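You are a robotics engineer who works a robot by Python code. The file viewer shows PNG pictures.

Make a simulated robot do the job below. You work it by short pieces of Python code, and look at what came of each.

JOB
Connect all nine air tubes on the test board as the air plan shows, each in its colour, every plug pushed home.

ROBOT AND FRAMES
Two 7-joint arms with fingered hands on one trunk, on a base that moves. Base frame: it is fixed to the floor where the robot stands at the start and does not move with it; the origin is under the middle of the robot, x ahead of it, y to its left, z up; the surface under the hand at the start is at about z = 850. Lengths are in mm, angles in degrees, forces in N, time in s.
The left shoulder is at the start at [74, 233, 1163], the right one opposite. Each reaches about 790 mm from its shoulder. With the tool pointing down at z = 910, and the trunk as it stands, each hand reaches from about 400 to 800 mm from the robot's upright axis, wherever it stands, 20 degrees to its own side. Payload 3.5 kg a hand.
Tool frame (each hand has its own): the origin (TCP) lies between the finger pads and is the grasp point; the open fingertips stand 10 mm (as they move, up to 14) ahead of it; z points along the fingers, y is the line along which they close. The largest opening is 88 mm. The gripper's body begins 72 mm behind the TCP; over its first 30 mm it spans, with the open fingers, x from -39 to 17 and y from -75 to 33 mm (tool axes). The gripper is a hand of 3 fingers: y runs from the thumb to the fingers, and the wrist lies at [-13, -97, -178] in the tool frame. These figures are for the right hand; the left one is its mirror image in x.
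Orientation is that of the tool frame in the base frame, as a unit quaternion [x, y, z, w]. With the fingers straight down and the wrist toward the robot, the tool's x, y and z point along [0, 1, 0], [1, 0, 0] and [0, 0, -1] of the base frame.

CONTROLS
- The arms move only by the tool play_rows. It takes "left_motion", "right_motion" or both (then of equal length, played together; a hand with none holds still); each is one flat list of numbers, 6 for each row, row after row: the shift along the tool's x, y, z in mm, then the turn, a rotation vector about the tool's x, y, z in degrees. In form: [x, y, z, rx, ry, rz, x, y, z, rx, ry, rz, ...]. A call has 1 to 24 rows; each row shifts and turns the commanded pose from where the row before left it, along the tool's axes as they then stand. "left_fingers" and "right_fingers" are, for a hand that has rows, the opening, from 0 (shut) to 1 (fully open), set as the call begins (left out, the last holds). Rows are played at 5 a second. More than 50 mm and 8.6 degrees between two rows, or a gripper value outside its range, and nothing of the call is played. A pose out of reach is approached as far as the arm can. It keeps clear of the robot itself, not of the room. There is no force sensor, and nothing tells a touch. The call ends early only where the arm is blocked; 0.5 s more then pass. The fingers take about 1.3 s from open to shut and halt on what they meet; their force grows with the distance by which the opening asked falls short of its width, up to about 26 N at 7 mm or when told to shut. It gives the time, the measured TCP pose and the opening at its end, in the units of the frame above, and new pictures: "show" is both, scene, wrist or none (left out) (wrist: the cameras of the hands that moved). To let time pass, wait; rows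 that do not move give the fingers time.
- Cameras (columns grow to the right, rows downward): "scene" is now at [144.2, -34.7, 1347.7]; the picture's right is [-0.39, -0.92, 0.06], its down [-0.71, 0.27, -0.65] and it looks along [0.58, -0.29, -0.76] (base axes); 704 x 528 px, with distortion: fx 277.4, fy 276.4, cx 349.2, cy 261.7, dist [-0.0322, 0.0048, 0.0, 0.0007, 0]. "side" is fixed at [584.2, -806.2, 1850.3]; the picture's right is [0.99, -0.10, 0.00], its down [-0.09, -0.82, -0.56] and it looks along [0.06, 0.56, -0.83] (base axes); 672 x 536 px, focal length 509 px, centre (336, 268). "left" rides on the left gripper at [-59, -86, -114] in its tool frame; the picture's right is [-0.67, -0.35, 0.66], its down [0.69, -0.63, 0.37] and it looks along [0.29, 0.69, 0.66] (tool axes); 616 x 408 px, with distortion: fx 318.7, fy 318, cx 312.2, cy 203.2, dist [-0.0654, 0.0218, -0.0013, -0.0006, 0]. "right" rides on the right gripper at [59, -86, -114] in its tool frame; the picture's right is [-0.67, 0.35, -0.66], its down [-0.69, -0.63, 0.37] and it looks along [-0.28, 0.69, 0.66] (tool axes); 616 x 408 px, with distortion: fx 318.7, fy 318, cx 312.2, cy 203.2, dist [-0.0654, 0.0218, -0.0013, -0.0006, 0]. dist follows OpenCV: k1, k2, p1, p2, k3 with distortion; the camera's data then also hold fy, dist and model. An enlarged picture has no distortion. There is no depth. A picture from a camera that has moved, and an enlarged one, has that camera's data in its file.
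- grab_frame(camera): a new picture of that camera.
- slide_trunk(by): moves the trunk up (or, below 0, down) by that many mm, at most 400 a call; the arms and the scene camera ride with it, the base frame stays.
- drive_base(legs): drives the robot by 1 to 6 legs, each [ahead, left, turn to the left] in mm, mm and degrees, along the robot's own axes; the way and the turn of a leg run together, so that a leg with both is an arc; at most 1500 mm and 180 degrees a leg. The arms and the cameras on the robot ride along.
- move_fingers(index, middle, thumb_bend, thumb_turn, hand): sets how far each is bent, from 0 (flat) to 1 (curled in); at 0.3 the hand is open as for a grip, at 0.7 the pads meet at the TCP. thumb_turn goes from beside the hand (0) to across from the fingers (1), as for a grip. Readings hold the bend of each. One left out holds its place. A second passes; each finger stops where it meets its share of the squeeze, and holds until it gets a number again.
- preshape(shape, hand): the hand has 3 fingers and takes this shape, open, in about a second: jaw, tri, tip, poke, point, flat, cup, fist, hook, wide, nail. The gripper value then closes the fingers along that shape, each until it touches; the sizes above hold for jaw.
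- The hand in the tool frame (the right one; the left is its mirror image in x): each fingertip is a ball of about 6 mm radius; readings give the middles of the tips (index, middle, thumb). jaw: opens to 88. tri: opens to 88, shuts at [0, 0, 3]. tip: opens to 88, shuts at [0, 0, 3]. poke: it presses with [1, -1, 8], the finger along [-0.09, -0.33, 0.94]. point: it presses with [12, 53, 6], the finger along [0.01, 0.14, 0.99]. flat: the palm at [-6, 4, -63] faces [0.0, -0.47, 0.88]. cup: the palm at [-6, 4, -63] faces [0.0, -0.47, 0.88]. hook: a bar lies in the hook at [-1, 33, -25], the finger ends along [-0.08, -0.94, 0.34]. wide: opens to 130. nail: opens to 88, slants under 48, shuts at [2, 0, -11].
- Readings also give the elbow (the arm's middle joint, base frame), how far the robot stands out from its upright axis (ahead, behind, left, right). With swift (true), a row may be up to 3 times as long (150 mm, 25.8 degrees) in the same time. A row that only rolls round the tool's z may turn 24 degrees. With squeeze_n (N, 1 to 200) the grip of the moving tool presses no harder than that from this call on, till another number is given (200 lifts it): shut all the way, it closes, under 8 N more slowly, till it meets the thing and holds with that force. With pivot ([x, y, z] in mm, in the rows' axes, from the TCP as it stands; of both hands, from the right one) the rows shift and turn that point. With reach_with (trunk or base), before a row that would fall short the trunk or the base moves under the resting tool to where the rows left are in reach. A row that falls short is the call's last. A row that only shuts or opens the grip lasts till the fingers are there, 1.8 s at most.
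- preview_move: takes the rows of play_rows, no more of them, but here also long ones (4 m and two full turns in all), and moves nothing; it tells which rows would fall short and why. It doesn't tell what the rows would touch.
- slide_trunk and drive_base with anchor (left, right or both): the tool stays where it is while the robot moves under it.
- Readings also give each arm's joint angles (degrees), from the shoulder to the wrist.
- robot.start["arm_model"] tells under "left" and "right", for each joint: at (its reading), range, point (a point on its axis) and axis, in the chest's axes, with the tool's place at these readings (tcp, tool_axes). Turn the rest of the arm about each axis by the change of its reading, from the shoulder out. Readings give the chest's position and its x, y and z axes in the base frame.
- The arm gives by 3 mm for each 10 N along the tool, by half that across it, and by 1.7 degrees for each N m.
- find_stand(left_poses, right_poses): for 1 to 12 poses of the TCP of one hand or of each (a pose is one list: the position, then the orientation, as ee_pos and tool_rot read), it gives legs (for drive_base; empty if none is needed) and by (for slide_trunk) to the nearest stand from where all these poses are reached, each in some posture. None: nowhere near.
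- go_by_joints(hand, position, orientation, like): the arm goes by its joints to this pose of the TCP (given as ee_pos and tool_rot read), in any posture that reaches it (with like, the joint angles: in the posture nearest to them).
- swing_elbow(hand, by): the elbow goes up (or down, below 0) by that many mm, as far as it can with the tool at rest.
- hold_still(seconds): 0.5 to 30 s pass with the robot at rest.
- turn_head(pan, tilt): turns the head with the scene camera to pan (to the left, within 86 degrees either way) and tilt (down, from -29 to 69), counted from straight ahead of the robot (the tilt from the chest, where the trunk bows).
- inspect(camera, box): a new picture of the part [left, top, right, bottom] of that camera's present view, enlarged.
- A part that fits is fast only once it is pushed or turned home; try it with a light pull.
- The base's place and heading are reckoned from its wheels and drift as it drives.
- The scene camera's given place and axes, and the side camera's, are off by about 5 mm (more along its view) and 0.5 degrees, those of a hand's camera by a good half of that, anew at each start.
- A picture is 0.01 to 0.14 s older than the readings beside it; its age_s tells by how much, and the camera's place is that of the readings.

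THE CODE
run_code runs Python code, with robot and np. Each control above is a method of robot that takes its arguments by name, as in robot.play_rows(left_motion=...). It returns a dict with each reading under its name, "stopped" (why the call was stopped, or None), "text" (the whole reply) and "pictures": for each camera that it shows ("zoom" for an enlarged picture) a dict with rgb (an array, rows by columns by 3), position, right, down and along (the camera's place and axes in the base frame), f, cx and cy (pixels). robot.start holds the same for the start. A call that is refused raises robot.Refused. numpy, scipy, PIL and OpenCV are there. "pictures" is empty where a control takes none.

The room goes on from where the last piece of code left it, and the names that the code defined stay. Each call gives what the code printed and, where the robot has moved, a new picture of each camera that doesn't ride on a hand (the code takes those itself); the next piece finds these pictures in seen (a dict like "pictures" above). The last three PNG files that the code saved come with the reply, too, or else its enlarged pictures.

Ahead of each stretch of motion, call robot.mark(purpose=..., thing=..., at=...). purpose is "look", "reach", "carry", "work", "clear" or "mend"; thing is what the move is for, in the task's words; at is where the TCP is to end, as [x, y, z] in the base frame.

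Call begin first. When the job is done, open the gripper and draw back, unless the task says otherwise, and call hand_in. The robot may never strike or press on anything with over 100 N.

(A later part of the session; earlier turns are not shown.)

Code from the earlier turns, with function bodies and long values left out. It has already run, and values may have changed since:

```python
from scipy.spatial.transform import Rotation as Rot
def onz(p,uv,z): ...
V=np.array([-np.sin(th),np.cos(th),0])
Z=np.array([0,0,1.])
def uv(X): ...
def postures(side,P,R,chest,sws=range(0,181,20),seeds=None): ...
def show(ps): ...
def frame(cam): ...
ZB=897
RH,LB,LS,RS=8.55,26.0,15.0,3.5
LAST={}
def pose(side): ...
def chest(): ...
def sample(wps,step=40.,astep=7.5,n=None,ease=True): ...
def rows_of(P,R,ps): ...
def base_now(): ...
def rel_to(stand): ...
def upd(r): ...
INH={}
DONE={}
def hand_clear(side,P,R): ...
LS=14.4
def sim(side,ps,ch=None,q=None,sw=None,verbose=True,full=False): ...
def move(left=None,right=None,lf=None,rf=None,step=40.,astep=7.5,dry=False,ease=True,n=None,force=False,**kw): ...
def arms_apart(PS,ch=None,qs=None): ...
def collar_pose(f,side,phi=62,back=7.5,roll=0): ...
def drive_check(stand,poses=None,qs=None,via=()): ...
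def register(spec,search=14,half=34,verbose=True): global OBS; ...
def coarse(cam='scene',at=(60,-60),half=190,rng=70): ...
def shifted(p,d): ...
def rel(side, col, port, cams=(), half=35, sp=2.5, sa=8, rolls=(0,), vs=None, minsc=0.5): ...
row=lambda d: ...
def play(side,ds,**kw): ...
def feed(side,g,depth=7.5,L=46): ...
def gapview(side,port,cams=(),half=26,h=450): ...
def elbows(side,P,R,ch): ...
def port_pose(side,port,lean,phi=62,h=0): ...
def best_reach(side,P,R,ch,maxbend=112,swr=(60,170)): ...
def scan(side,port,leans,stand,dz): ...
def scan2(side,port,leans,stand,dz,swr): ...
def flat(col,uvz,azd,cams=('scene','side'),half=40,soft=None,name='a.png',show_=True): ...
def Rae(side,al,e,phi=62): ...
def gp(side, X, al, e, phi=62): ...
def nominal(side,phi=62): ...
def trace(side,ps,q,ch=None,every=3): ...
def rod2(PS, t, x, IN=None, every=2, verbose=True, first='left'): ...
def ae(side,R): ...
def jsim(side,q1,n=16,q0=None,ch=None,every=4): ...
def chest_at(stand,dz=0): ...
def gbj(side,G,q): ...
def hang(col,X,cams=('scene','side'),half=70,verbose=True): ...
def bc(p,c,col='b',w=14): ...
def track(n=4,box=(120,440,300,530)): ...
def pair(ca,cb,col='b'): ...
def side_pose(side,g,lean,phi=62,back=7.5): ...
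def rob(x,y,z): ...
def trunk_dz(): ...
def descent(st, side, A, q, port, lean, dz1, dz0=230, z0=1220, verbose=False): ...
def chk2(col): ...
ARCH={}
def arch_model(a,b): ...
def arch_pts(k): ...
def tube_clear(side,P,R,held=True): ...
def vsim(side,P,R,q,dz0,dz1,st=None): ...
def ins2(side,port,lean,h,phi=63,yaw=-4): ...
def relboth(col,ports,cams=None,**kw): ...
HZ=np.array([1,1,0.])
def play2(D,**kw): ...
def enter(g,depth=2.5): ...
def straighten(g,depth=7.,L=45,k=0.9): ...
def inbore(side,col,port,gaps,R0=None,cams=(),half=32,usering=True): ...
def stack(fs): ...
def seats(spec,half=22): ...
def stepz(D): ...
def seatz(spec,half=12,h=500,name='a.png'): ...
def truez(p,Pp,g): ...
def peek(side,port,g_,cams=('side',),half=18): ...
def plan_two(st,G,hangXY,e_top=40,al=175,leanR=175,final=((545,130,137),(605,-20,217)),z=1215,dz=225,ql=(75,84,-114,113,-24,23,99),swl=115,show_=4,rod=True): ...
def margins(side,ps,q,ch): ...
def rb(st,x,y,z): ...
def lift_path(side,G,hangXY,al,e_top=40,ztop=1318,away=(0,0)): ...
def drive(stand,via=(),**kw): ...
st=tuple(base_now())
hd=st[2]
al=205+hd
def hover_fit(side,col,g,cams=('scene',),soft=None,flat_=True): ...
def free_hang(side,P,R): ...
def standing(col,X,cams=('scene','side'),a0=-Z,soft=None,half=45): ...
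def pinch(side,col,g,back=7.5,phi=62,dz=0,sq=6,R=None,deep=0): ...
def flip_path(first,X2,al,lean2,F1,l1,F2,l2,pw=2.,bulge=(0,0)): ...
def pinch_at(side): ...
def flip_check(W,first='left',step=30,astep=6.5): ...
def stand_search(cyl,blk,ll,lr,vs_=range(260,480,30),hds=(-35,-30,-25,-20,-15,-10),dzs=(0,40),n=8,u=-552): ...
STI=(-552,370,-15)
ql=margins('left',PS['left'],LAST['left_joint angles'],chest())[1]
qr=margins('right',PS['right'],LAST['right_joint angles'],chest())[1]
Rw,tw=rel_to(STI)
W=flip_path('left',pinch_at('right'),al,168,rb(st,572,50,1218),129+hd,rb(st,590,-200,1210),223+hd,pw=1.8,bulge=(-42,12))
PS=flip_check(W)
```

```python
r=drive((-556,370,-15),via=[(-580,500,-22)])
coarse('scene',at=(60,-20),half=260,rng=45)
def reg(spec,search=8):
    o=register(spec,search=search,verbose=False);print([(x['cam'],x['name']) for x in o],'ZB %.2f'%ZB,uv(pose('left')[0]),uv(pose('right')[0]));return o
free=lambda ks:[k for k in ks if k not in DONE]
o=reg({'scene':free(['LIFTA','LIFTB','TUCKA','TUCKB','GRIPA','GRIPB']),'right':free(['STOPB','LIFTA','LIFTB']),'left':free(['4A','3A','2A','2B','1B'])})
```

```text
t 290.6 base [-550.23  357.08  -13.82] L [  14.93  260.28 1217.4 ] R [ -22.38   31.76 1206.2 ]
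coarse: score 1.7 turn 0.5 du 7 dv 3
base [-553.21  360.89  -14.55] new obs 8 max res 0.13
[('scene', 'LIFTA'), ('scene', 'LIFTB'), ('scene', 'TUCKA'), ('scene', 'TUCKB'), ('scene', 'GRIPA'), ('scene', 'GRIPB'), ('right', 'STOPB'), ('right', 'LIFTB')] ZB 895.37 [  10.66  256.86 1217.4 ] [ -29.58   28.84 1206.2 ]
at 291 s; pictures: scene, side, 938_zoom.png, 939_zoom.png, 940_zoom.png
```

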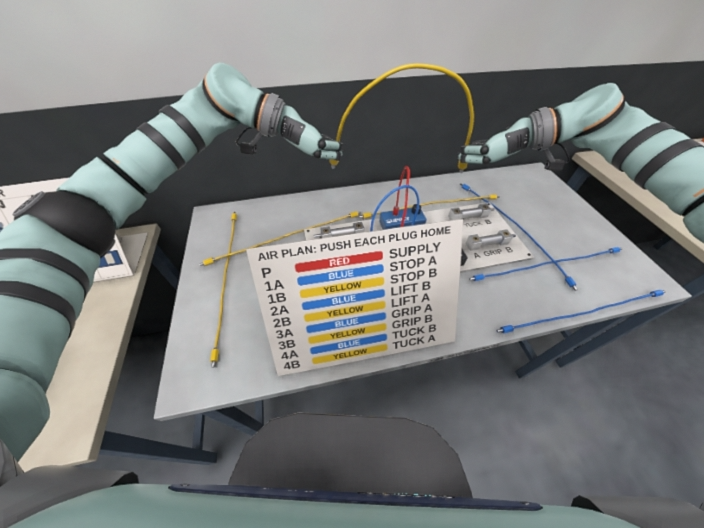

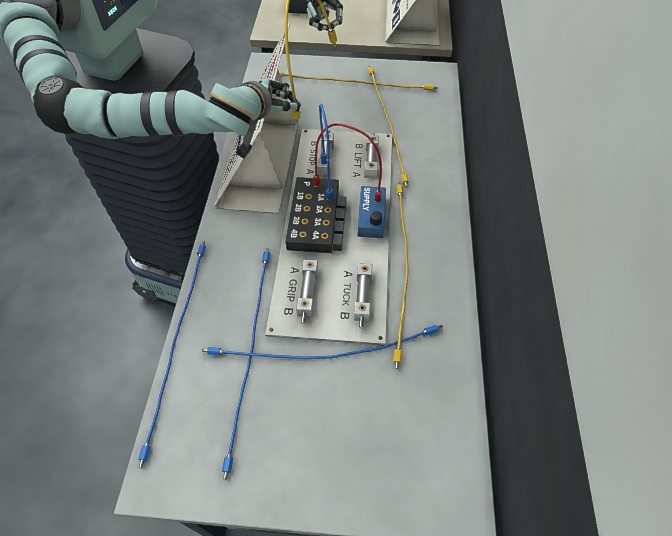

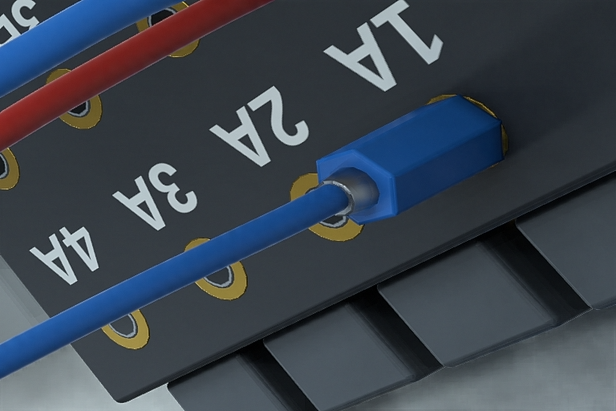

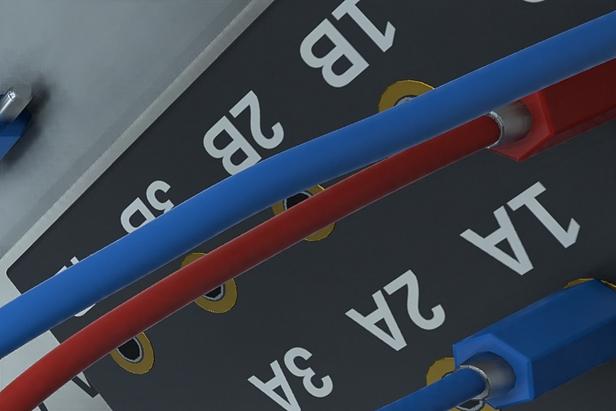

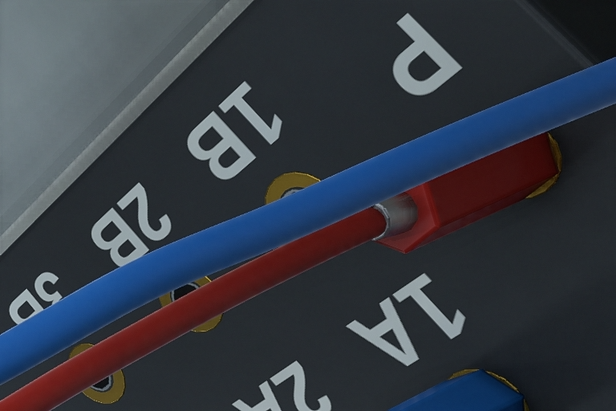

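```python
code='''
def plan_down(A,W,dz0,dz1):
    # A: high poses; trunk dz0 -> dz1; W: waypoints after it
    ch1=chest_at(base_now(),dz1);PS={};Q={};N=max(len(sample([(A[s][0]+Z*(dz1-dz0),A[s][1])]+W[s],25,6)) for s in A)
    for s in A:
        m,q=margins(s,sample([pose(s),A[s]],25,6),LAST[s+'_joint angles'],chest());print(s,'high',m);q=vsim(s,*A[s],q,dz0,dz1);Q[s]=q
        B=(A[s][0]+Z*(dz1-dz0),A[s][1]);PS[s]=sample([B]+W[s],25,6,N);P,R=W[s][-1];m,q=margins(s,PS[s]+[(P-Z*22,R)],q,ch1);print(s,'down',m,hand_clear(s,P-Z*22,R))
        tc=[tube_clear(s,*p) for p in sample([A[s],B],30)+PS[s]+[(P-Z*20,R)]];print('   tubes',{k:min(t[k] for t in tc) for k in tc[0]})
    print('apart %.0f'%arms_apart(PS,ch1,Q));return PS
'''
open('lib_g3.py','a').write(code);exec(code)
LL,LRr=113,208
A={'left':gp('left',(18,272,1212),LL,-90),'right':gp('right',(-28,-12,1212),LRr,-90)}
L=ins2('left','STOPB',LL,6,63,-6);Rr=ins2('right','1B',LRr,6,63,-6)
WD={'left':[gp('left',(16,275,1020),LL,-90),(L[0]+Z*22,L[1]),L],'right':[gp('right',(-20,-8,1020),LRr,-90),(Rr[0]+Z*24-V*22,Rr[1]),Rr]}
PS=plan_down(A,WD,140,30)
```

```text
left high {'lim': 63, 'q6': 81, 'q6max': 81, 'stand': 130, 'body': 249, 'err': 0, 'elb': 65}
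vsim left stand 66 err 0.1 lim 58 [ 72.  46. -44.  75. -71.  77.  25.]
left down {'lim': 63, 'q6': 68, 'q6max': 77, 'stand': 51, 'body': 241, 'err': 0, 'elb': 74} board 21 (part 14) stand 55
   tubes {'P': (156, 10), '1A': (66, 10)}
right high {'lim': 51, 'q6': 85, 'q6max': 90, 'stand': 106, 'body': 277, 'err': 0, 'elb': 53}
vsim right stand 45 err 0.2 lim 47 [ 74.  65. -56.  66. -53.  83.   7.]
right down {'lim': 60, 'q6': 63, 'q6max': 83, 'stand': 47, 'body': 268, 'err': 0, 'elb': 62} board 20 (part 15) stand 48
   tubes {'P': (24, 10), '1A': (36, 14)}
apart 170
at 291 s; pictures: none, as the robot has not moved
```

```python
move(left=[A['left']],right=[A['right']],step=25);upd(robot.slide_trunk(by=-110))
move(left=WD['left'][:1],right=WD['right'][:1],step=28);gg=chk2('y')
L=ins2('left','STOPB',LL,6,63,-6);Rr=ins2('right','1B',LRr,6,63,-6)
move(left=[(L[0]+Z*22,L[1]),L],right=[(Rr[0]+Z*24-V*22,Rr[1]),Rr],step=18)
gg=relboth('y',{'left':'STOPB','right':'1B'},sp=4,sa=12)
```

```text
left t 291.8 at [  18.16  261.92 1209.5 ] miss [-0.68 -0.62 -0.04] 0.12 deg grip 0.0 q [ 71  41 -47  66 -71  80  19] elbow [-164.  632. 1252.]
right t 291.8 at [ -21.01   -6.8  1209.7 ] miss [ 0.25 -1.69  0.16] 0.11 deg grip 0.0 q [ 73  58 -60  55 -55  89   1] elbow [-398. -117. 1291.]
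left t 295.6 at [  17.58  266.69 1015.1 ] miss [ 1.04  0.86 -2.44] 0.39 deg grip 0.0 q [ 67  45 -51  75 -66  70  17] elbow [-153.  655. 1104.]
right t 295.6 at [ -12.72   -1.08 1015.6 ] miss [ 0.85 -0.06 -1.94] 0.15 deg grip 0.0 q [ 65  58 -52  62 -58  82   1] elbow [-393. -130. 1127.]
left a [0.19, 0.15, -0.97]  centre [-19.49  -9.09   3.21] phi 65.6 yaw -13.5 off-flat -28 tips in plug [[8.2, -2.9, -21.0], [1.2, 8.4, -22.4]] inl 1.00 n 31
right a [0.05, -0.21, -0.98]  centre [20.68 -6.94  0.44] phi 64.8 yaw -12.0 off-flat 13 tips in plug [[5.8, -3.5, -22.3], [-8.9, 1.1, -22.4]] inl 0.97 n 38
left t 298.0 at [ -5.46 272.98 946.3 ] miss [ 0.57 -2.01  0.13] 0.22 deg grip 0.0 q [ 56  44 -49  78 -63  64  15] elbow [-177.  668. 1054.]
right t 298.0 at [-21.09  71.21 949.1 ] miss [-0.72  0.09  1.25] 0.32 deg grip 0.0 q [ 55  52 -50  72 -54  65   8] elbow [-400. -118. 1075.]
left STOPB
  ring left (array([-0.45,  0.72]), 0.89)
  ring side (array([0.05, 0.05]), 0.71)
 [ -2.38 281.6  925.84] a [0.103, 0.092, -0.99] tip [  0.45 284.12 898.7 ] inl 0.82 n 45 sc 14.1 sd [0.4  1.3  0.12] [2.01 1.2  1.18] off [[0.0, 0.0], [-0.0, -0.0]]
  centre [-19.62  -8.98   3.19] phi 65.2 yaw -13.6 off-flat -30 tips in plug [[7.8, -3.1, -21.2], [1.1, 8.4, -22.5]] inl 0.82 n 45
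tip - port [ 0.45 -1.88  5.34] gap 19.6 reading error [-0.48  0.13 -0.69]
right 1B
  ring right (array([ 0.12, -1.34]), 0.86)
  ring side (array([0.1 , 0.12]), 0.95)
 [-25.87  62.99 930.13] a [0.001, -0.103, -0.995] tip [-25.83  60.17 902.87] inl 0.92 n 48 sc 16.2 sd [0.35 0.43 0.08] [0.67 0.88 0.84] off [[0.0, 0.0], [0.1, 0.0]]
  centre [20.71 -6.44  0.83] phi 65.4 yaw -11.2 off-flat 13 tips in plug [[5.4, -4.0, -22.3], [-9.2, 0.6, -22.6]] inl 0.92 n 48
tip - port [0.17 0.17 7.5 ] gap 21.8 reading error [ 1.2  -0.46  0.39]
at 298 s; pictures: scene, side, a.png
```

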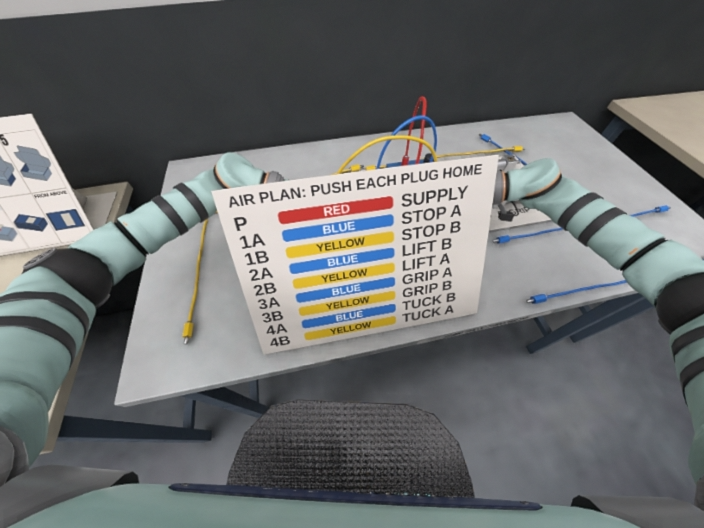

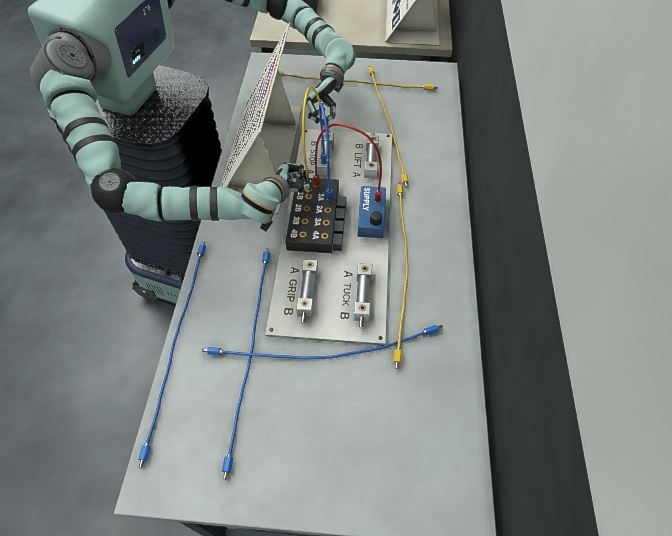

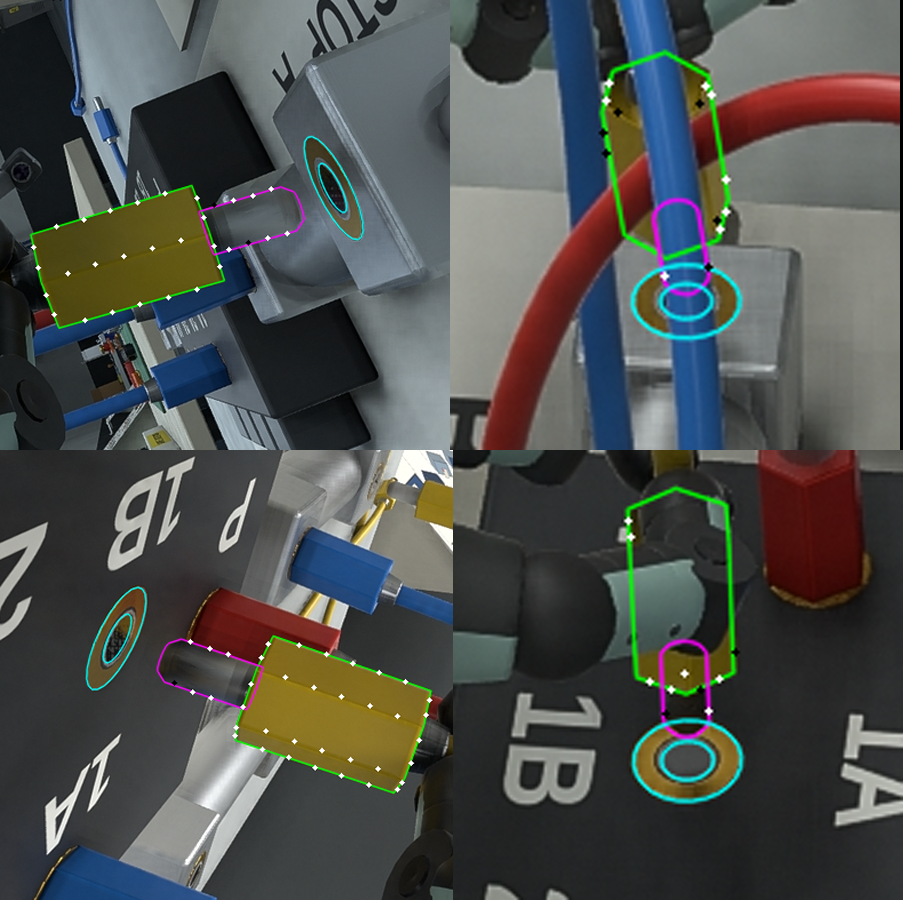

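```python
robot.mark(purpose='work',thing='yellow plugs into 1B and STOP B',at=[float(v) for v in pose('right')[0]-Z*22])
play2({s_:[(-g_['d']*HZ-Z*(g_['d'][2]-2.))/2]*2 for s_,g_ in gg.items()})
gg=relboth('y',{'left':'STOPB','right':'1B'},sp=2.5,half=30);shutil=__import__('shutil');shutil.copy('a.png','b.png');peek('left','STOPB',gg['left'])
```

```text
t 298.7 left asked [-0.4  1.9 -3.3] went [-0.4  1.2 -2.8] [[-4.6, 2.3, -9.7], [-0.4, -10.3, -11.2]]
t 298.7 right asked [-0.2 -0.2 -5.5] went [ 1.7 -1.9 -7.4] [[2.9, 4.1, -9.9], [-0.2, -10.9, -11.0]]
left STOPB
  ring left (array([-0.72,  1.18]), 0.89)
  ring side (array([0. , 0.1]), 0.71)
 [ -3.07 283.12 922.59] a [0.102, 0.098, -0.99] tip [ -0.28 285.8  895.46] inl 0.77 n 44 sc 16.6 sd [0.39 1.23 0.1 ] [1.84 1.06 1.06] off [[0.0, 0.0], [0.0, -0.0]]
  centre [-19.7   -9.12   3.05] phi 65.6 yaw -13.7 off-flat -29 tips in plug [[7.9, -3.1, -21.2], [1.1, 8.3, -22.5]] inl 0.77 n 44
tip - port [-0.28 -0.2   2.09] gap 16.3 reading error [-0.79  0.22 -1.11]
right 1B
  ring right (array([-2.17,  0.39]), 0.83)
  ring side (array([-0.05,  0.22]), 0.96)
 [-26.32  62.12 924.19] a [0.005, -0.103, -0.995] tip [-26.19  59.3  896.93] inl 0.90 n 48 sc 17.7 sd [0.37 0.43 0.09] [0.78 0.95 0.75] off [[0.0, 0.0], [0.1, 0.0]]
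  centre [20.61 -6.32  1.07] phi 65.2 yaw -11.3 off-flat 13 tips in plug [[5.2, -4.1, -22.3], [-9.4, 0.4, -22.6]] inl 0.90 n 48
tip - port [-0.19 -0.7   1.57] gap 15.9 reading error [-1.12  0.38  1.86]
at 299 s; pictures: scene, side, b.png, a.png
```

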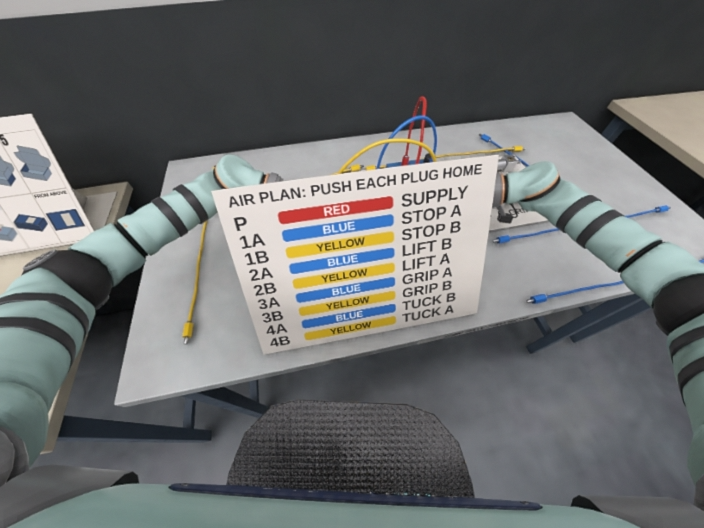

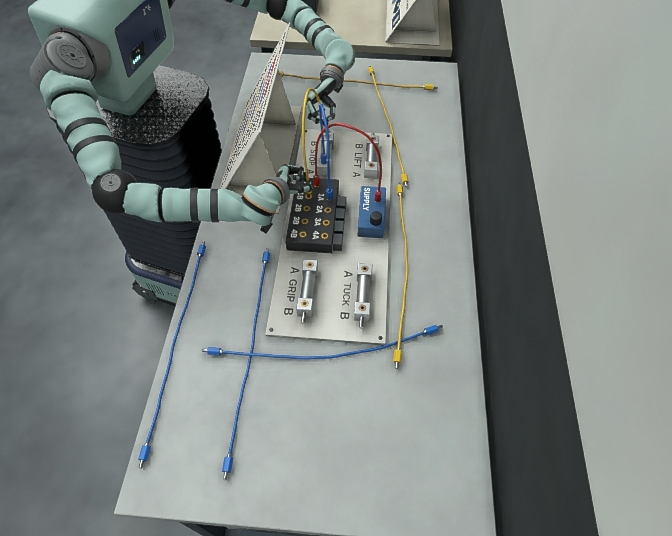

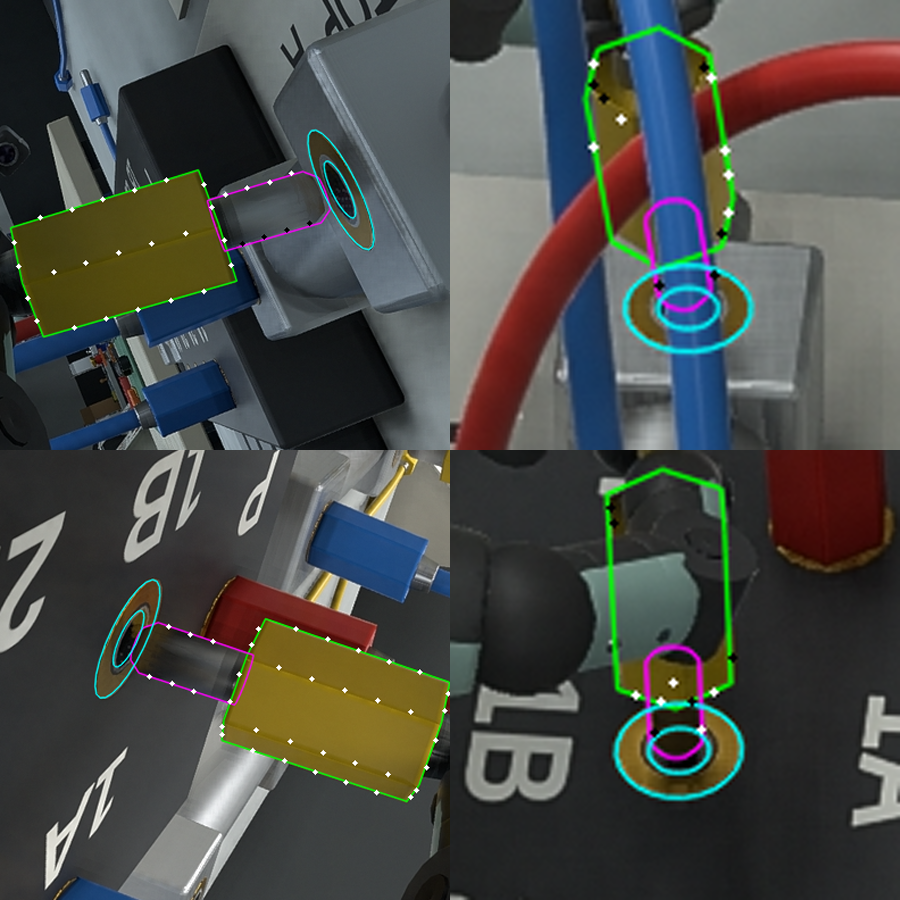

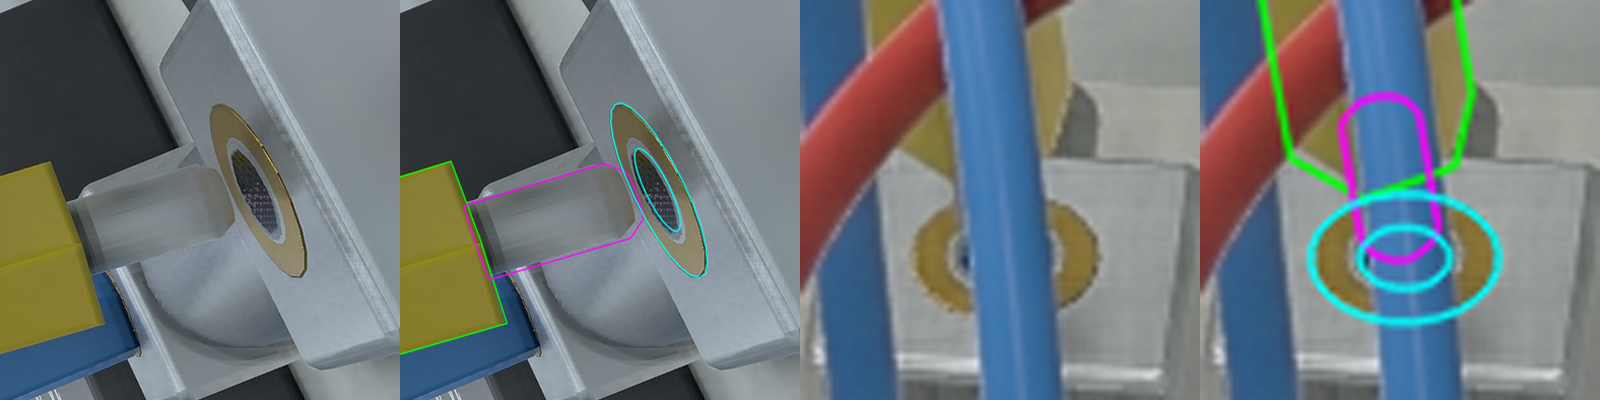

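```python
gg['left']['d']=gg['left']['d']+V*0.6
play2({s_:enter(g_) for s_,g_ in gg.items()})
gg=relboth('y',{'left':'STOPB','right':'1B'},sp=2.5,half=30)
```

```text
t 299.7 left asked [ 0.3 -0.4 -4.6] went [-0.3 -0.9 -4.2] [[-4.6, 2.3, -9.7], [-0.4, -10.3, -11.2]]
t 299.7 right asked [ 0.2  0.7 -4.1] went [-1.4  0.4 -1.1] [[2.9, 4.1, -9.9], [-0.2, -10.9, -11.0]]
left STOPB
  ring left (array([-1.05,  0.45]), 0.93)
  ring side (array([-0.07, -0.62]), 0.84)
 [ -2.66 281.66 918.4 ] a [0.1, 0.094, -0.99] tip [  0.08 284.24 891.26] inl 0.76 n 41 sc 16.3 sd [0.41 1.28 0.11] [2.02 1.16 1.1 ] off [[0.0, 0.0], [0.0, -0.0]]
  centre [-19.54  -8.96   3.31] phi 65.5 yaw -13.6 off-flat -29 tips in plug [[8.1, -2.9, -21.1], [1.3, 8.5, -22.5]] inl 0.76 n 41
tip - port [ 0.08 -1.76 -2.11] gap 12.2 reading error [-0.03 -0.03 -1.14]
right 1B
  ring right (array([ 0.67, -0.22]), 0.91)
  ring side (array([0.12, 0.22]), 0.93)
 [-26.08  62.39 920.73] a [0.003, -0.096, -0.995] tip [-26.01  59.76 893.46] inl 0.77 n 48 sc 15.5 sd [0.37 0.44 0.09] [0.77 0.96 0.75] off [[0.0, 0.0], [0.1, -0.1]]
  centre [20.47 -5.99  1.27] phi 65.2 yaw -11.0 off-flat 13 tips in plug [[5.0, -4.3, -22.2], [-9.7, 0.2, -22.5]] inl 0.77 n 48
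tip - port [-0.01 -0.24 -1.91] gap 12.4 reading error [ 0.43 -0.15 -0.54]
at 300 s; pictures: scene, side, a.png
```

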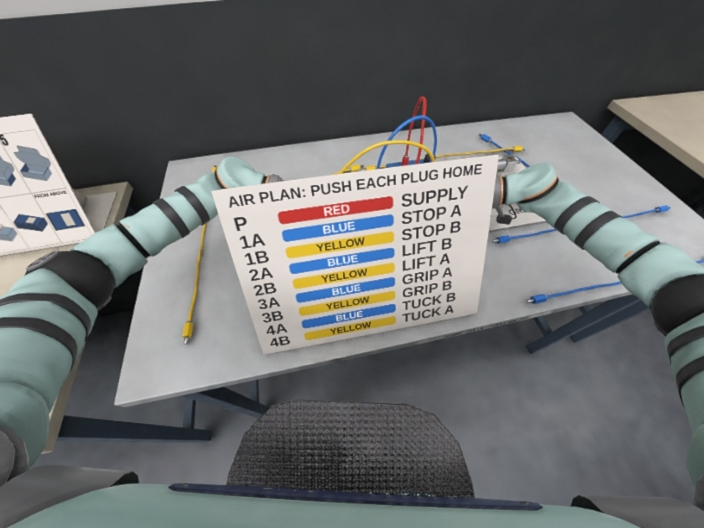

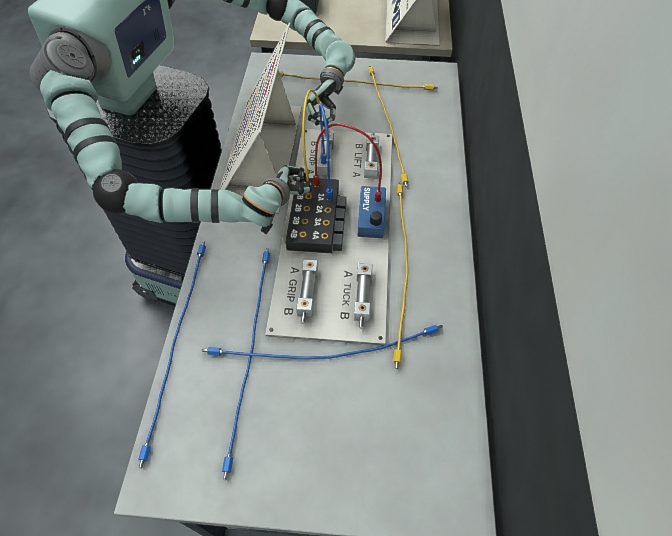

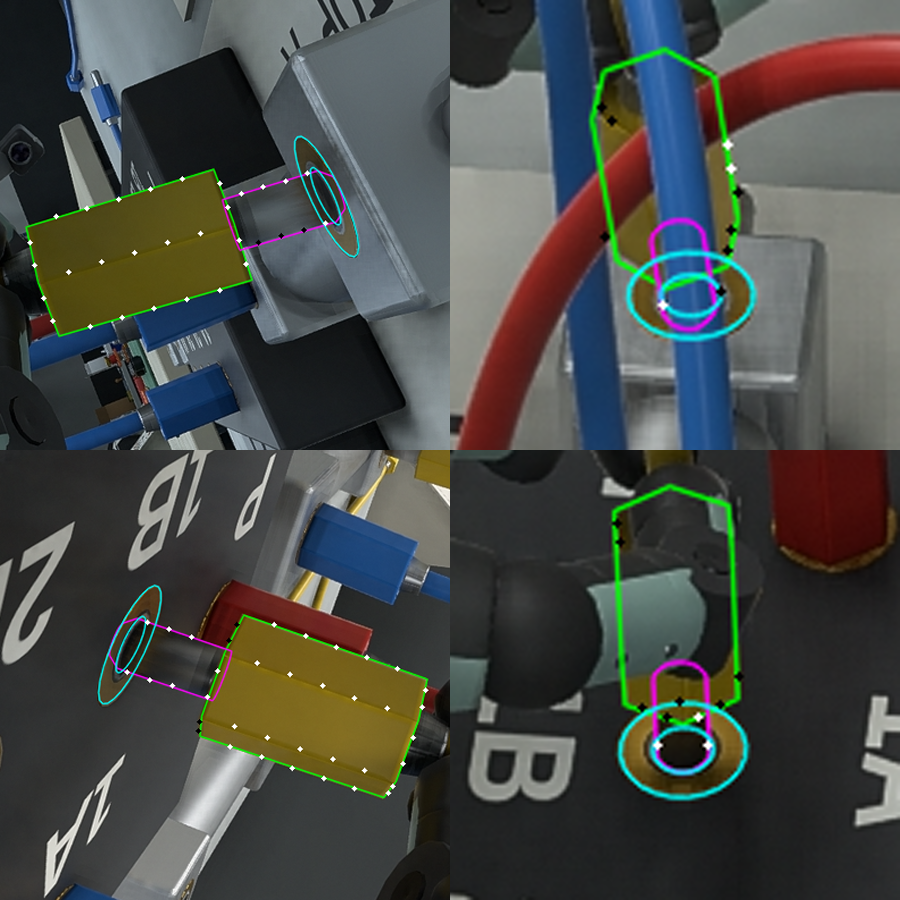

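```python
code='''
def swing_up(gs,depth=7.,k=1.,dry=False):
    a={}
    for s,g in gs.items():
        P,R=pose(s);c,Rh=INH[s];piv=P+R@(c+Rh[:,2]*(LB/2+LS+g['d'][2]));w=np.cross(g['a'],-Z);w=w/np.linalg.norm(w)*np.arccos(-g['a'][2])*k;dz=max(0,depth+g['d'][2]);ps=[]
        for f in (1/3,2/3,1.):
            Q=Rot.from_rotvec(w*f).as_matrix();ps.append((piv+Q@(P-piv)-Z*dz*f,Q@R))
        a[s+'_motion']=rows_of(P,R,ps);P,R=ps[-1];print(s,'turn %.1f'%np.degrees(np.linalg.norm(w)),'pushed home:',hand_clear(s,P-Z*12,R));sim(s,ps+[(P-Z*12,R)])
    if not dry: upd(robot.play_rows(**a))
'''
open('lib_v2.py','a').write(code);exec(code)
swing_up(gg)
gl,gr=stack([lambda:inbore('left','y','STOPB',(7.5,9.5)),lambda:inbore('right','y','1B',(7.5,9.5))])
```

```text
left turn 7.9 pushed home: board 17 (part 14) stand 62
sim left rows 4 stand 60 table 26 board 17 lim 62 body 237 err 0.2 dq 4 (part 14) q [ 53.  39. -48.  67. -58.  71.   5.] sw 68
right turn 5.5 pushed home: board 16 (part 14) stand 53
sim right rows 4 stand 51 table 32 board 16 lim 61 body 259 err 0.2 dq 3 (part 14) q [ 53.  48. -48.  63. -51.  72.  -1.] sw 74
left STOPB gap 9.4 a [0.014, 0.029, -0.999] soft [0.15]  centre [-19.67  -9.98   3.99] phi 67.1 yaw -15.0 off-flat 29 tips in plug [[9.2, -2.9, -21.7], [2.7, 8.7, -22.8]] inl 1.00 n 31
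right 1B gap 8.7 a [0.018, -0.039, -0.999] soft [0.8]  centre [20.07 -7.32 -0.05] phi 65.6 yaw -13.3 off-flat 17 tips in plug [[5.9, -3.5, -21.8], [-7.9, -0.3, -22.7]] inl 0.84 n 38
at 301 s; pictures: scene, side, a.png
```

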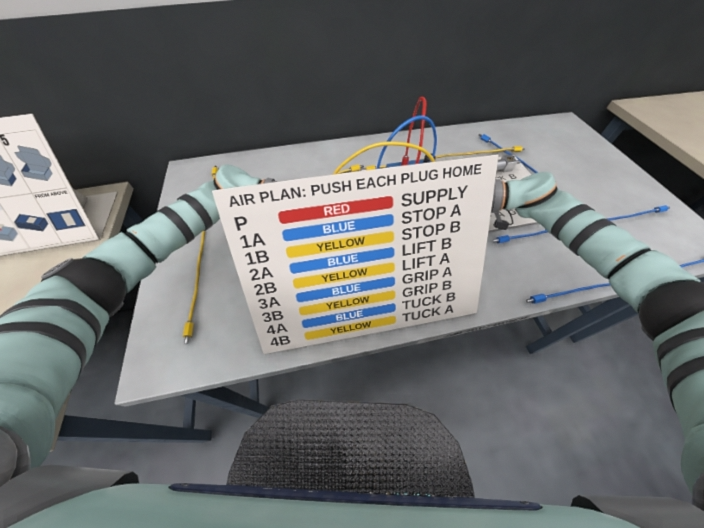

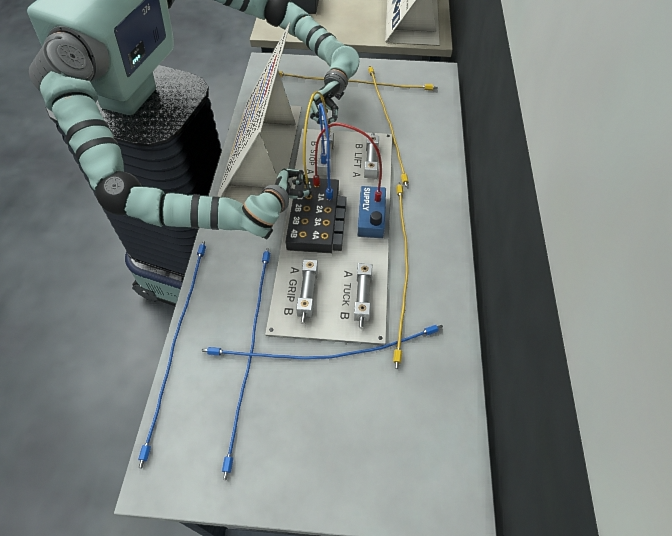

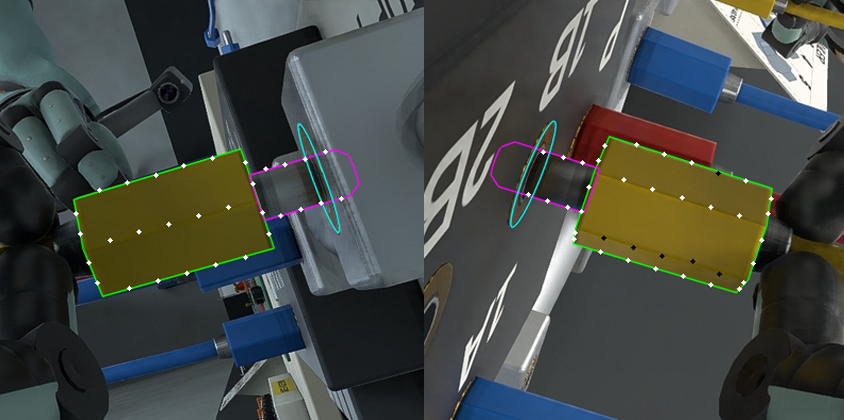

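```python
def press(gs,extra=6.5,back=6.,sq=16):
    D={s_:[-Z*(g_['gap']+extra)/4]*4+[Z*0,Z*0,Z*back] for s_,g_ in gs.items()};return play2(D,squeeze_n=sq)
press({'left':gl,'right':gr})
gl,gr=stack([lambda:inbore('left','y','STOPB',(0,2)),lambda:inbore('right','y','1B',(0,2))]);shutil.copy('a.png','b.png');seatz([('left','STOPB'),('right','1B')],h=400)
```

```text
t 302.7 left asked [ 0.   0.  -9.9] went [  0.4  -1.8 -10.6] [[-3.0, 2.5, -10.5], [0.7, -9.6, -10.9]]
t 302.7 right asked [ 0.   0.  -9.2] went [-0.5 -1.6 -9. ] [[4.0, 4.6, -10.1], [-0.7, -9.5, -12.0]]
left STOPB gap 0.1 a [0.012, 0.088, -0.996] soft [0.8]  centre [-19.05  -9.59   2.42] phi 70.1 yaw -16.3 off-flat -24 tips in plug [[3.0, -8.6, -22.1], [8.2, 2.9, -22.2]] inl 0.96 n 24
right 1B gap 0.2 a [0.025, 0.012, -1.0] soft [0.8]  centre [19.49 -7.09  0.22] phi 63.9 yaw -10.9 off-flat 16 tips in plug [[7.2, -4.2, -20.3], [-7.1, -0.5, -22.6]] inl 0.73 n 33
at 303 s; pictures: scene, side, b.png, a.png
```

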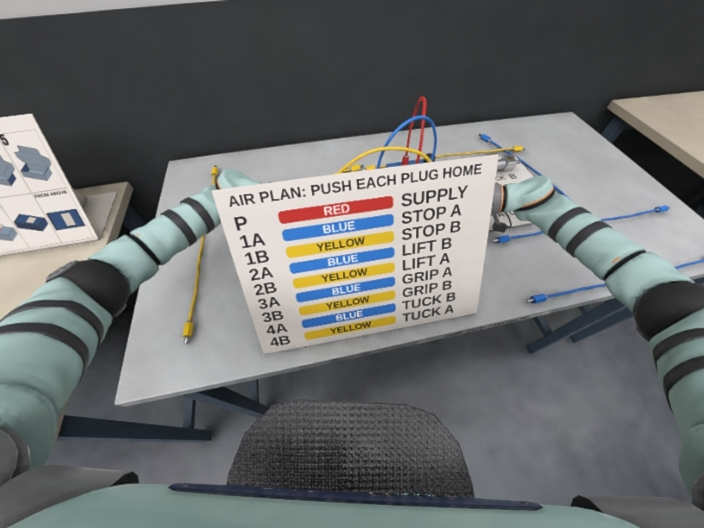

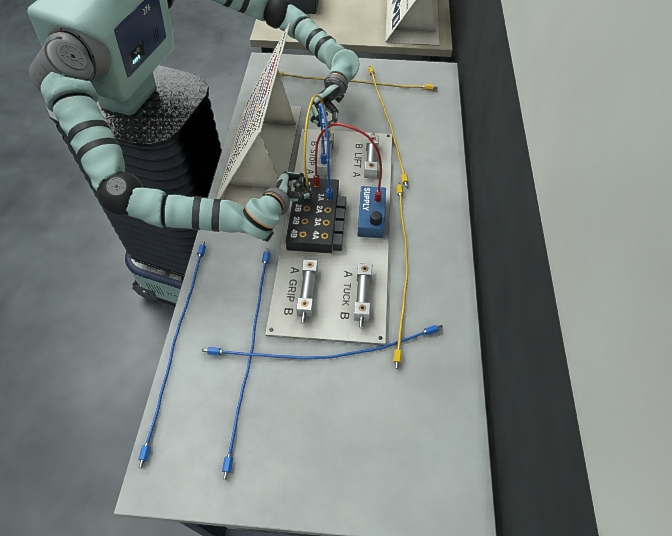

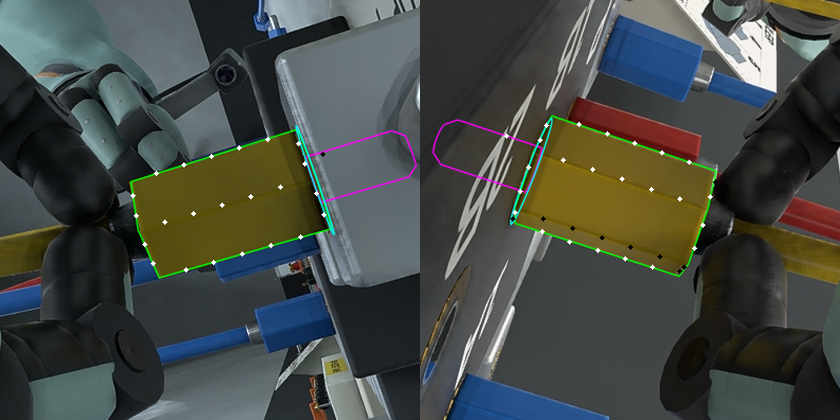

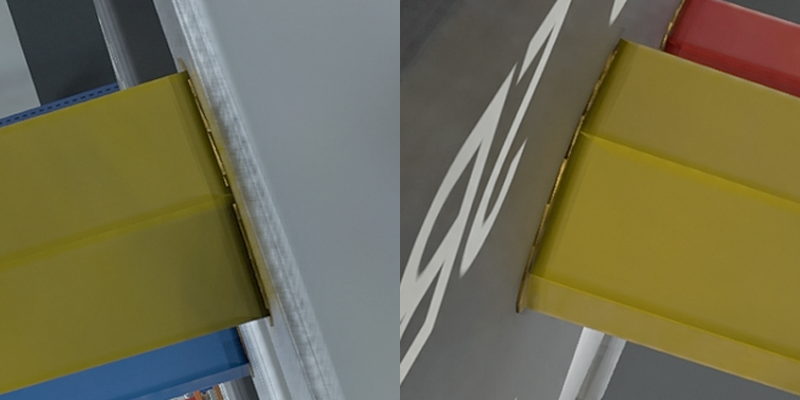

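```python
play2({'left':[Z*1.75]*2,'right':[Z*1.75]*2});seatz([('left','STOPB'),('right','1B'),('right','P'),('right','STOPA')],h=400)
```

```text
t 303.7 left asked [0.  0.  3.5] went [0.  0.3 1.8] [[-5.1, 3.0, -10.1], [-0.8, -9.4, -10.8]]
t 303.7 right asked [0.  0.  3.5] went [0.8 1.  1.9] [[4.0, 4.6, -10.1], [-0.3, -9.8, -11.0]]
at 304 s; pictures: scene, side, a.png
```

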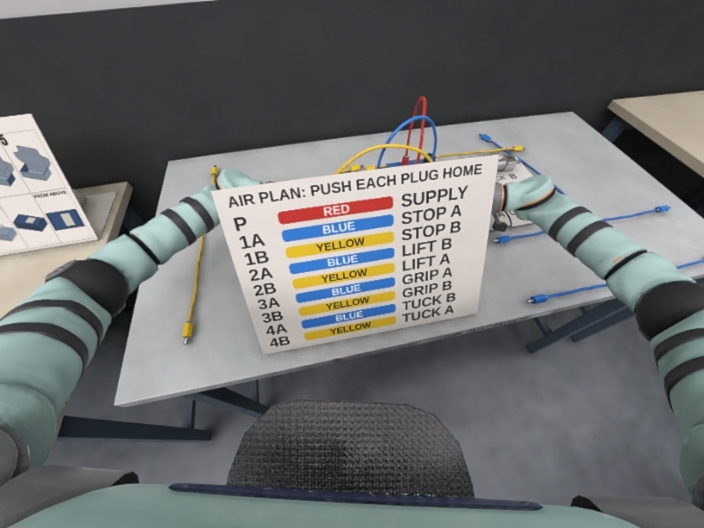

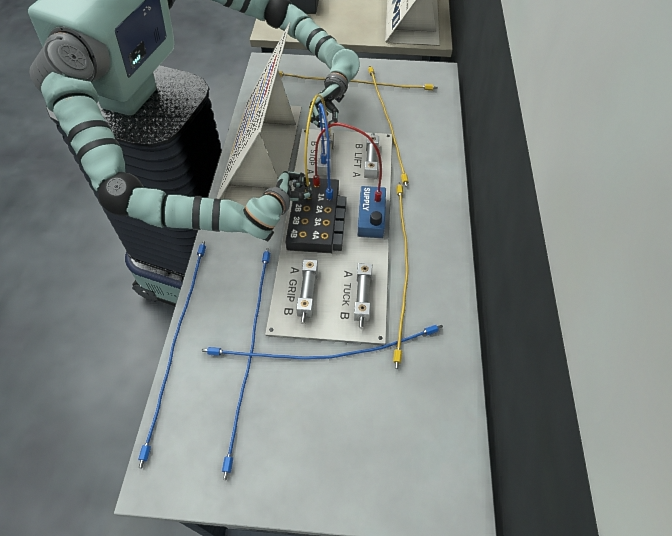

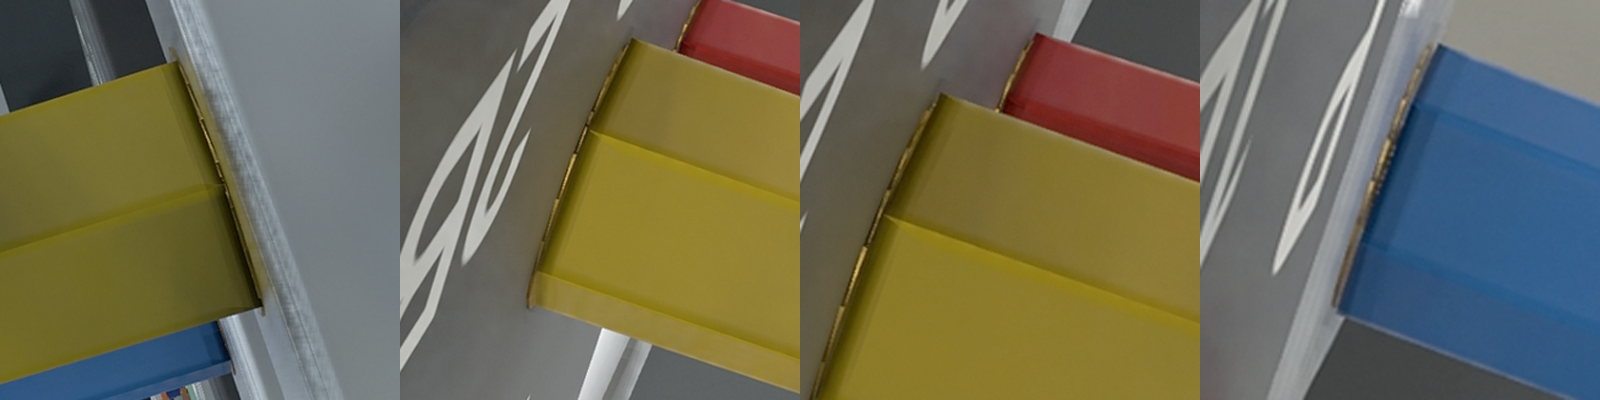

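```python
DONE['1B']='y';DONE['STOPB']='y';arch_model('1B','STOPB')
print('LIFT A - 2B');stand_search('LIFTA','2B',range(110,161,10),(200,210,220),dzs=(-40,0,40),n=4)
for lr in (230,240,250):
    print('LIFT B - 2A',lr);stand_search('LIFTB','2A',range(120,171,10),(lr,),vs_=range(170,400,30),hds=(-20,-15,-10,-5,0,5),dzs=(-120,-80,-40,0),n=3)
INH['left']=nominal('left');INH['right']=nominal('right');arch_model('2B','LIFTA')
for l in (225,235,245,255): print(l,tube_clear('right',*port_pose('right','2A',l)),tube_clear('right',*port_pose('right','2A',l),held=False))
for l in (130,140,150,160): print(l,tube_clear('left',*port_pose('left','LIFTB',l)),hand_clear('left',*port_pose('left','LIFTB',l)))
del ARCH['2B','LIFTA']
for l in (110,120,130,140): print(l,tube_clear('left',*port_pose('left','LIFTA',l)),hand_clear('left',*port_pose('left','LIFTA',l)))
for l in (200,210,220): print(l,tube_clear('right',*port_pose('right','2B',l)))
```

```text
LIFT A - 2B
(70, -40, -30, 410, (70, 150, 80, 19, 478), (77, 200, 80, 70, 553))
(68, -40, -25, 410, (68, 140, 80, 29, 517), (78, 210, 70, 85, 562))
(58, -40, -20, 380, (58, 150, 70, 27, 505), (81, 220, 80, 89, 557))
(56, 0, -30, 380, (56, 140, 80, 28, 509), (77, 200, 70, 70, 561))
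LIFT B - 2A 230
(80, -80, -5, 380, (81, 130, 80, 59, 558), (80, 230, 90, 100, 561))
(80, -80, -5, 350, (80, 130, 80, 60, 550), (90, 230, 90, 93, 546))
(80, -80, -5, 320, (80, 130, 80, 61, 545), (90, 230, 90, 87, 533))
LIFT B - 2A 240
(75, -80, 0, 320, (75, 140, 80, 50, 539), (80, 240, 90, 99, 544))
(75, -80, -5, 290, (75, 140, 80, 48, 513), (90, 240, 90, 97, 549))
(74, -80, -10, 260, (74, 150, 80, 35, 464), (90, 240, 90, 96, 558))
LIFT B - 2A 250
(61, -80, -5, 230, (61, 140, 80, 53, 509), (70, 250, 90, 102, 558))
(60, -80, 0, 260, (60, 150, 80, 40, 504), (66, 250, 90, 103, 548))
(56, -80, 5, 290, (56, 150, 80, 41, 530), (56, 250, 90, 106, 542))
225 {'P': (58, 10), '1A': (20, 10), '1B': (25, 9), '2B': (-3, 7)} {'P': (54, 15), '1A': (20, 10), '1B': (17, 9), '2B': (-3, 7)}
235 {'P': (62, 10), '1A': (25, 10), '1B': (30, 9), '2B': (2, 8)} {'P': (58, 15), '1A': (25, 10), '1B': (22, 9), '2B': (2, 8)}
245 {'P': (65, 10), '1A': (28, 16), '1B': (32, 10), '2B': (7, 9)} {'P': (62, 15), '1A': (29, 10), '1B': (28, 15), '2B': (-2, 9)}
255 {'P': (69, 10), '1A': (28, 16), '1B': (35, 10), '2B': (10, 9)} {'P': (67, 15), '1A': (33, 10), '1B': (31, 15), '2B': (1, 9)}
130 {'P': (194, 9), '1A': (120, 8), '1B': (64, 6), '2B': (80, 10)} board 26 (part 14) stand 178
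140 {'P': (189, 9), '1A': (114, 8), '1B': (57, 6), '2B': (76, 10)} board 26 (part 14) stand 165
150 {'P': (186, 9), '1A': (109, 7), '1B': (52, 6), '2B': (72, 10)} board 27 (part 14) stand 140
160 {'P': (180, 7), '1A': (102, 6), '1B': (49, 6), '2B': (69, 10)} board 27 (part 14) stand 116
110 {'P': (116, 16), '1A': (76, 7), '1B': (88, 6)} board 27 (part 14) stand 187
120 {'P': (114, 10), '1A': (70, 7), '1B': (83, 5)} board 27 (part 14) stand 184
130 {'P': (109, 10), '1A': (64, 6), '1B': (64, 2)} board 26 (part 14) stand 178
140 {'P': (105, 10), '1A': (57, 6), '1B': (43, 2)} board 26 (part 14) stand 160
200 {'P': (55, 10), '1A': (54, 16), '1B': (11, 10)}
210 {'P': (59, 10), '1A': (54, 16), '1B': (15, 10)}
220 {'P': (63, 10), '1A': (54, 16), '1B': (20, 10)}
at 304 s; pictures: none, as the robot has not moved
```

```python
F=frame('side');print([uv(onz(F,c,857)).round() for c in ((371,69),(404,178),(400,189),(430,87),(399,357),(433,329),(212,351),(202,248),(265,257),(227,464),(144,452))])
gY=flat('y',uv(onz(F,(371,69),857)),103,cams=('side',),half=45)
G=collar_pose(gY,'right',62)
for st_,dz in (((-560,700,15),0),((-560,760,25),30),((-560,800,15),30)):
    print(st_,dz);show([o for o in postures('right',*G,chest_at(st_,dz),sws=(70,90,110,130)) if o['q'][5]>0 or o['lim']>40])
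```

```text
[array([106., 650., 857.]), array([215., 181., 857.]), array([205., 140., 857.]), array([292., 575., 857.]), array([ 209., -337.,  857.]), array([ 282., -265.,  857.]), array([-186., -357.,  857.]), array([-269.,  -93.,  857.]), array([-113., -106.,  857.]), array([-108., -580.,  857.]), array([-268., -572.,  857.])]
 [107.26 638.94 857.04] a [-0.236, 0.97, -0.058] tip [100.78 665.52 855.45] inl 0.44 n 34 sc 1.9 sd [0.64 1.48 1.14] [1.27 1.07 2.03] off [[0.0, 0.0]]
(-560, 700, 15) 0
  sw 70 [ 51  53 -40  77  81 -53  49] lim 67 stand -42 tab 110 body 272 [-192.  348. 1024.]
  sw 70 [  51   53  -40   77 -127   53 -159] lim 13 stand -42 tab 110 body 272 [-192.  348. 1024.]
  sw 90 [ 62  60 -64  78  87 -38  51] lim 66 stand -48 tab 110 body 285 [-176.  341. 1078.]
  sw 90 [  62   60  -64   78 -112   38 -149] lim 23 stand -48 tab 110 body 285 [-176.  341. 1079.]
  sw 110 [ 78  63 -91  78  95 -23  50] lim 56 stand -37 tab 110 body 283 [-159.  354. 1134.]
  sw 110 [  78   63  -91   78  -96   23 -141] lim 31 stand -37 tab 110 body 283 [-159.  354. 1134.]
  sw 130 [  94   60 -119   78  -63    8 -152] lim 20 stand -24 tab 110 body 270 [-146.  386. 1181.]
(-560, 760, 25) 30
  sw 70 [ 26  62 -21  80  87 -49  36] lim 64 stand -38 tab 110 body 290 [-211.  381. 1042.]
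  sw 70 [  26   62  -21   80 -119   49 -169] lim 3 stand -38 tab 110 body 290 [-211.  381. 1042.]
  sw 90 [ 35  72 -44  81  94 -34  36] lim 63 stand -37 tab 110 body 308 [-191.  372. 1097.]
  sw 90 [  35   72  -44   81 -103   34 -161] lim 11 stand -37 tab 110 body 308 [-191.  372. 1097.]
  sw 110 [ 55  79 -76  81 106 -18  30] lim 58 stand -43 tab 110 body 312 [-168.  384. 1152.]
  sw 110 [  55   79  -76   81  -82   18 -159] lim 13 stand -43 tab 110 body 312 [-168.  384. 1152.]
  sw 130 [  79   78 -114   81   -2    6  140] lim 32 stand -13 tab 109 body 302 [-145.  416. 1201.]
(-560, 800, 15) 30
  sw 70 [ 42  56 -34  68  95 -50  25] lim 66 stand -41 tab 110 body 277 [-226.  418. 1049.]
  sw 90 [ 52  63 -57  68 108 -36  21] lim 56 stand -49 tab 110 body 291 [-211.  409. 1095.]
  sw 130 [  82   65 -114   69  -10   16  142] lim 30 stand -33 tab 110 body 286 [-173.  443. 1183.]
at 304 s; pictures: a.png
```

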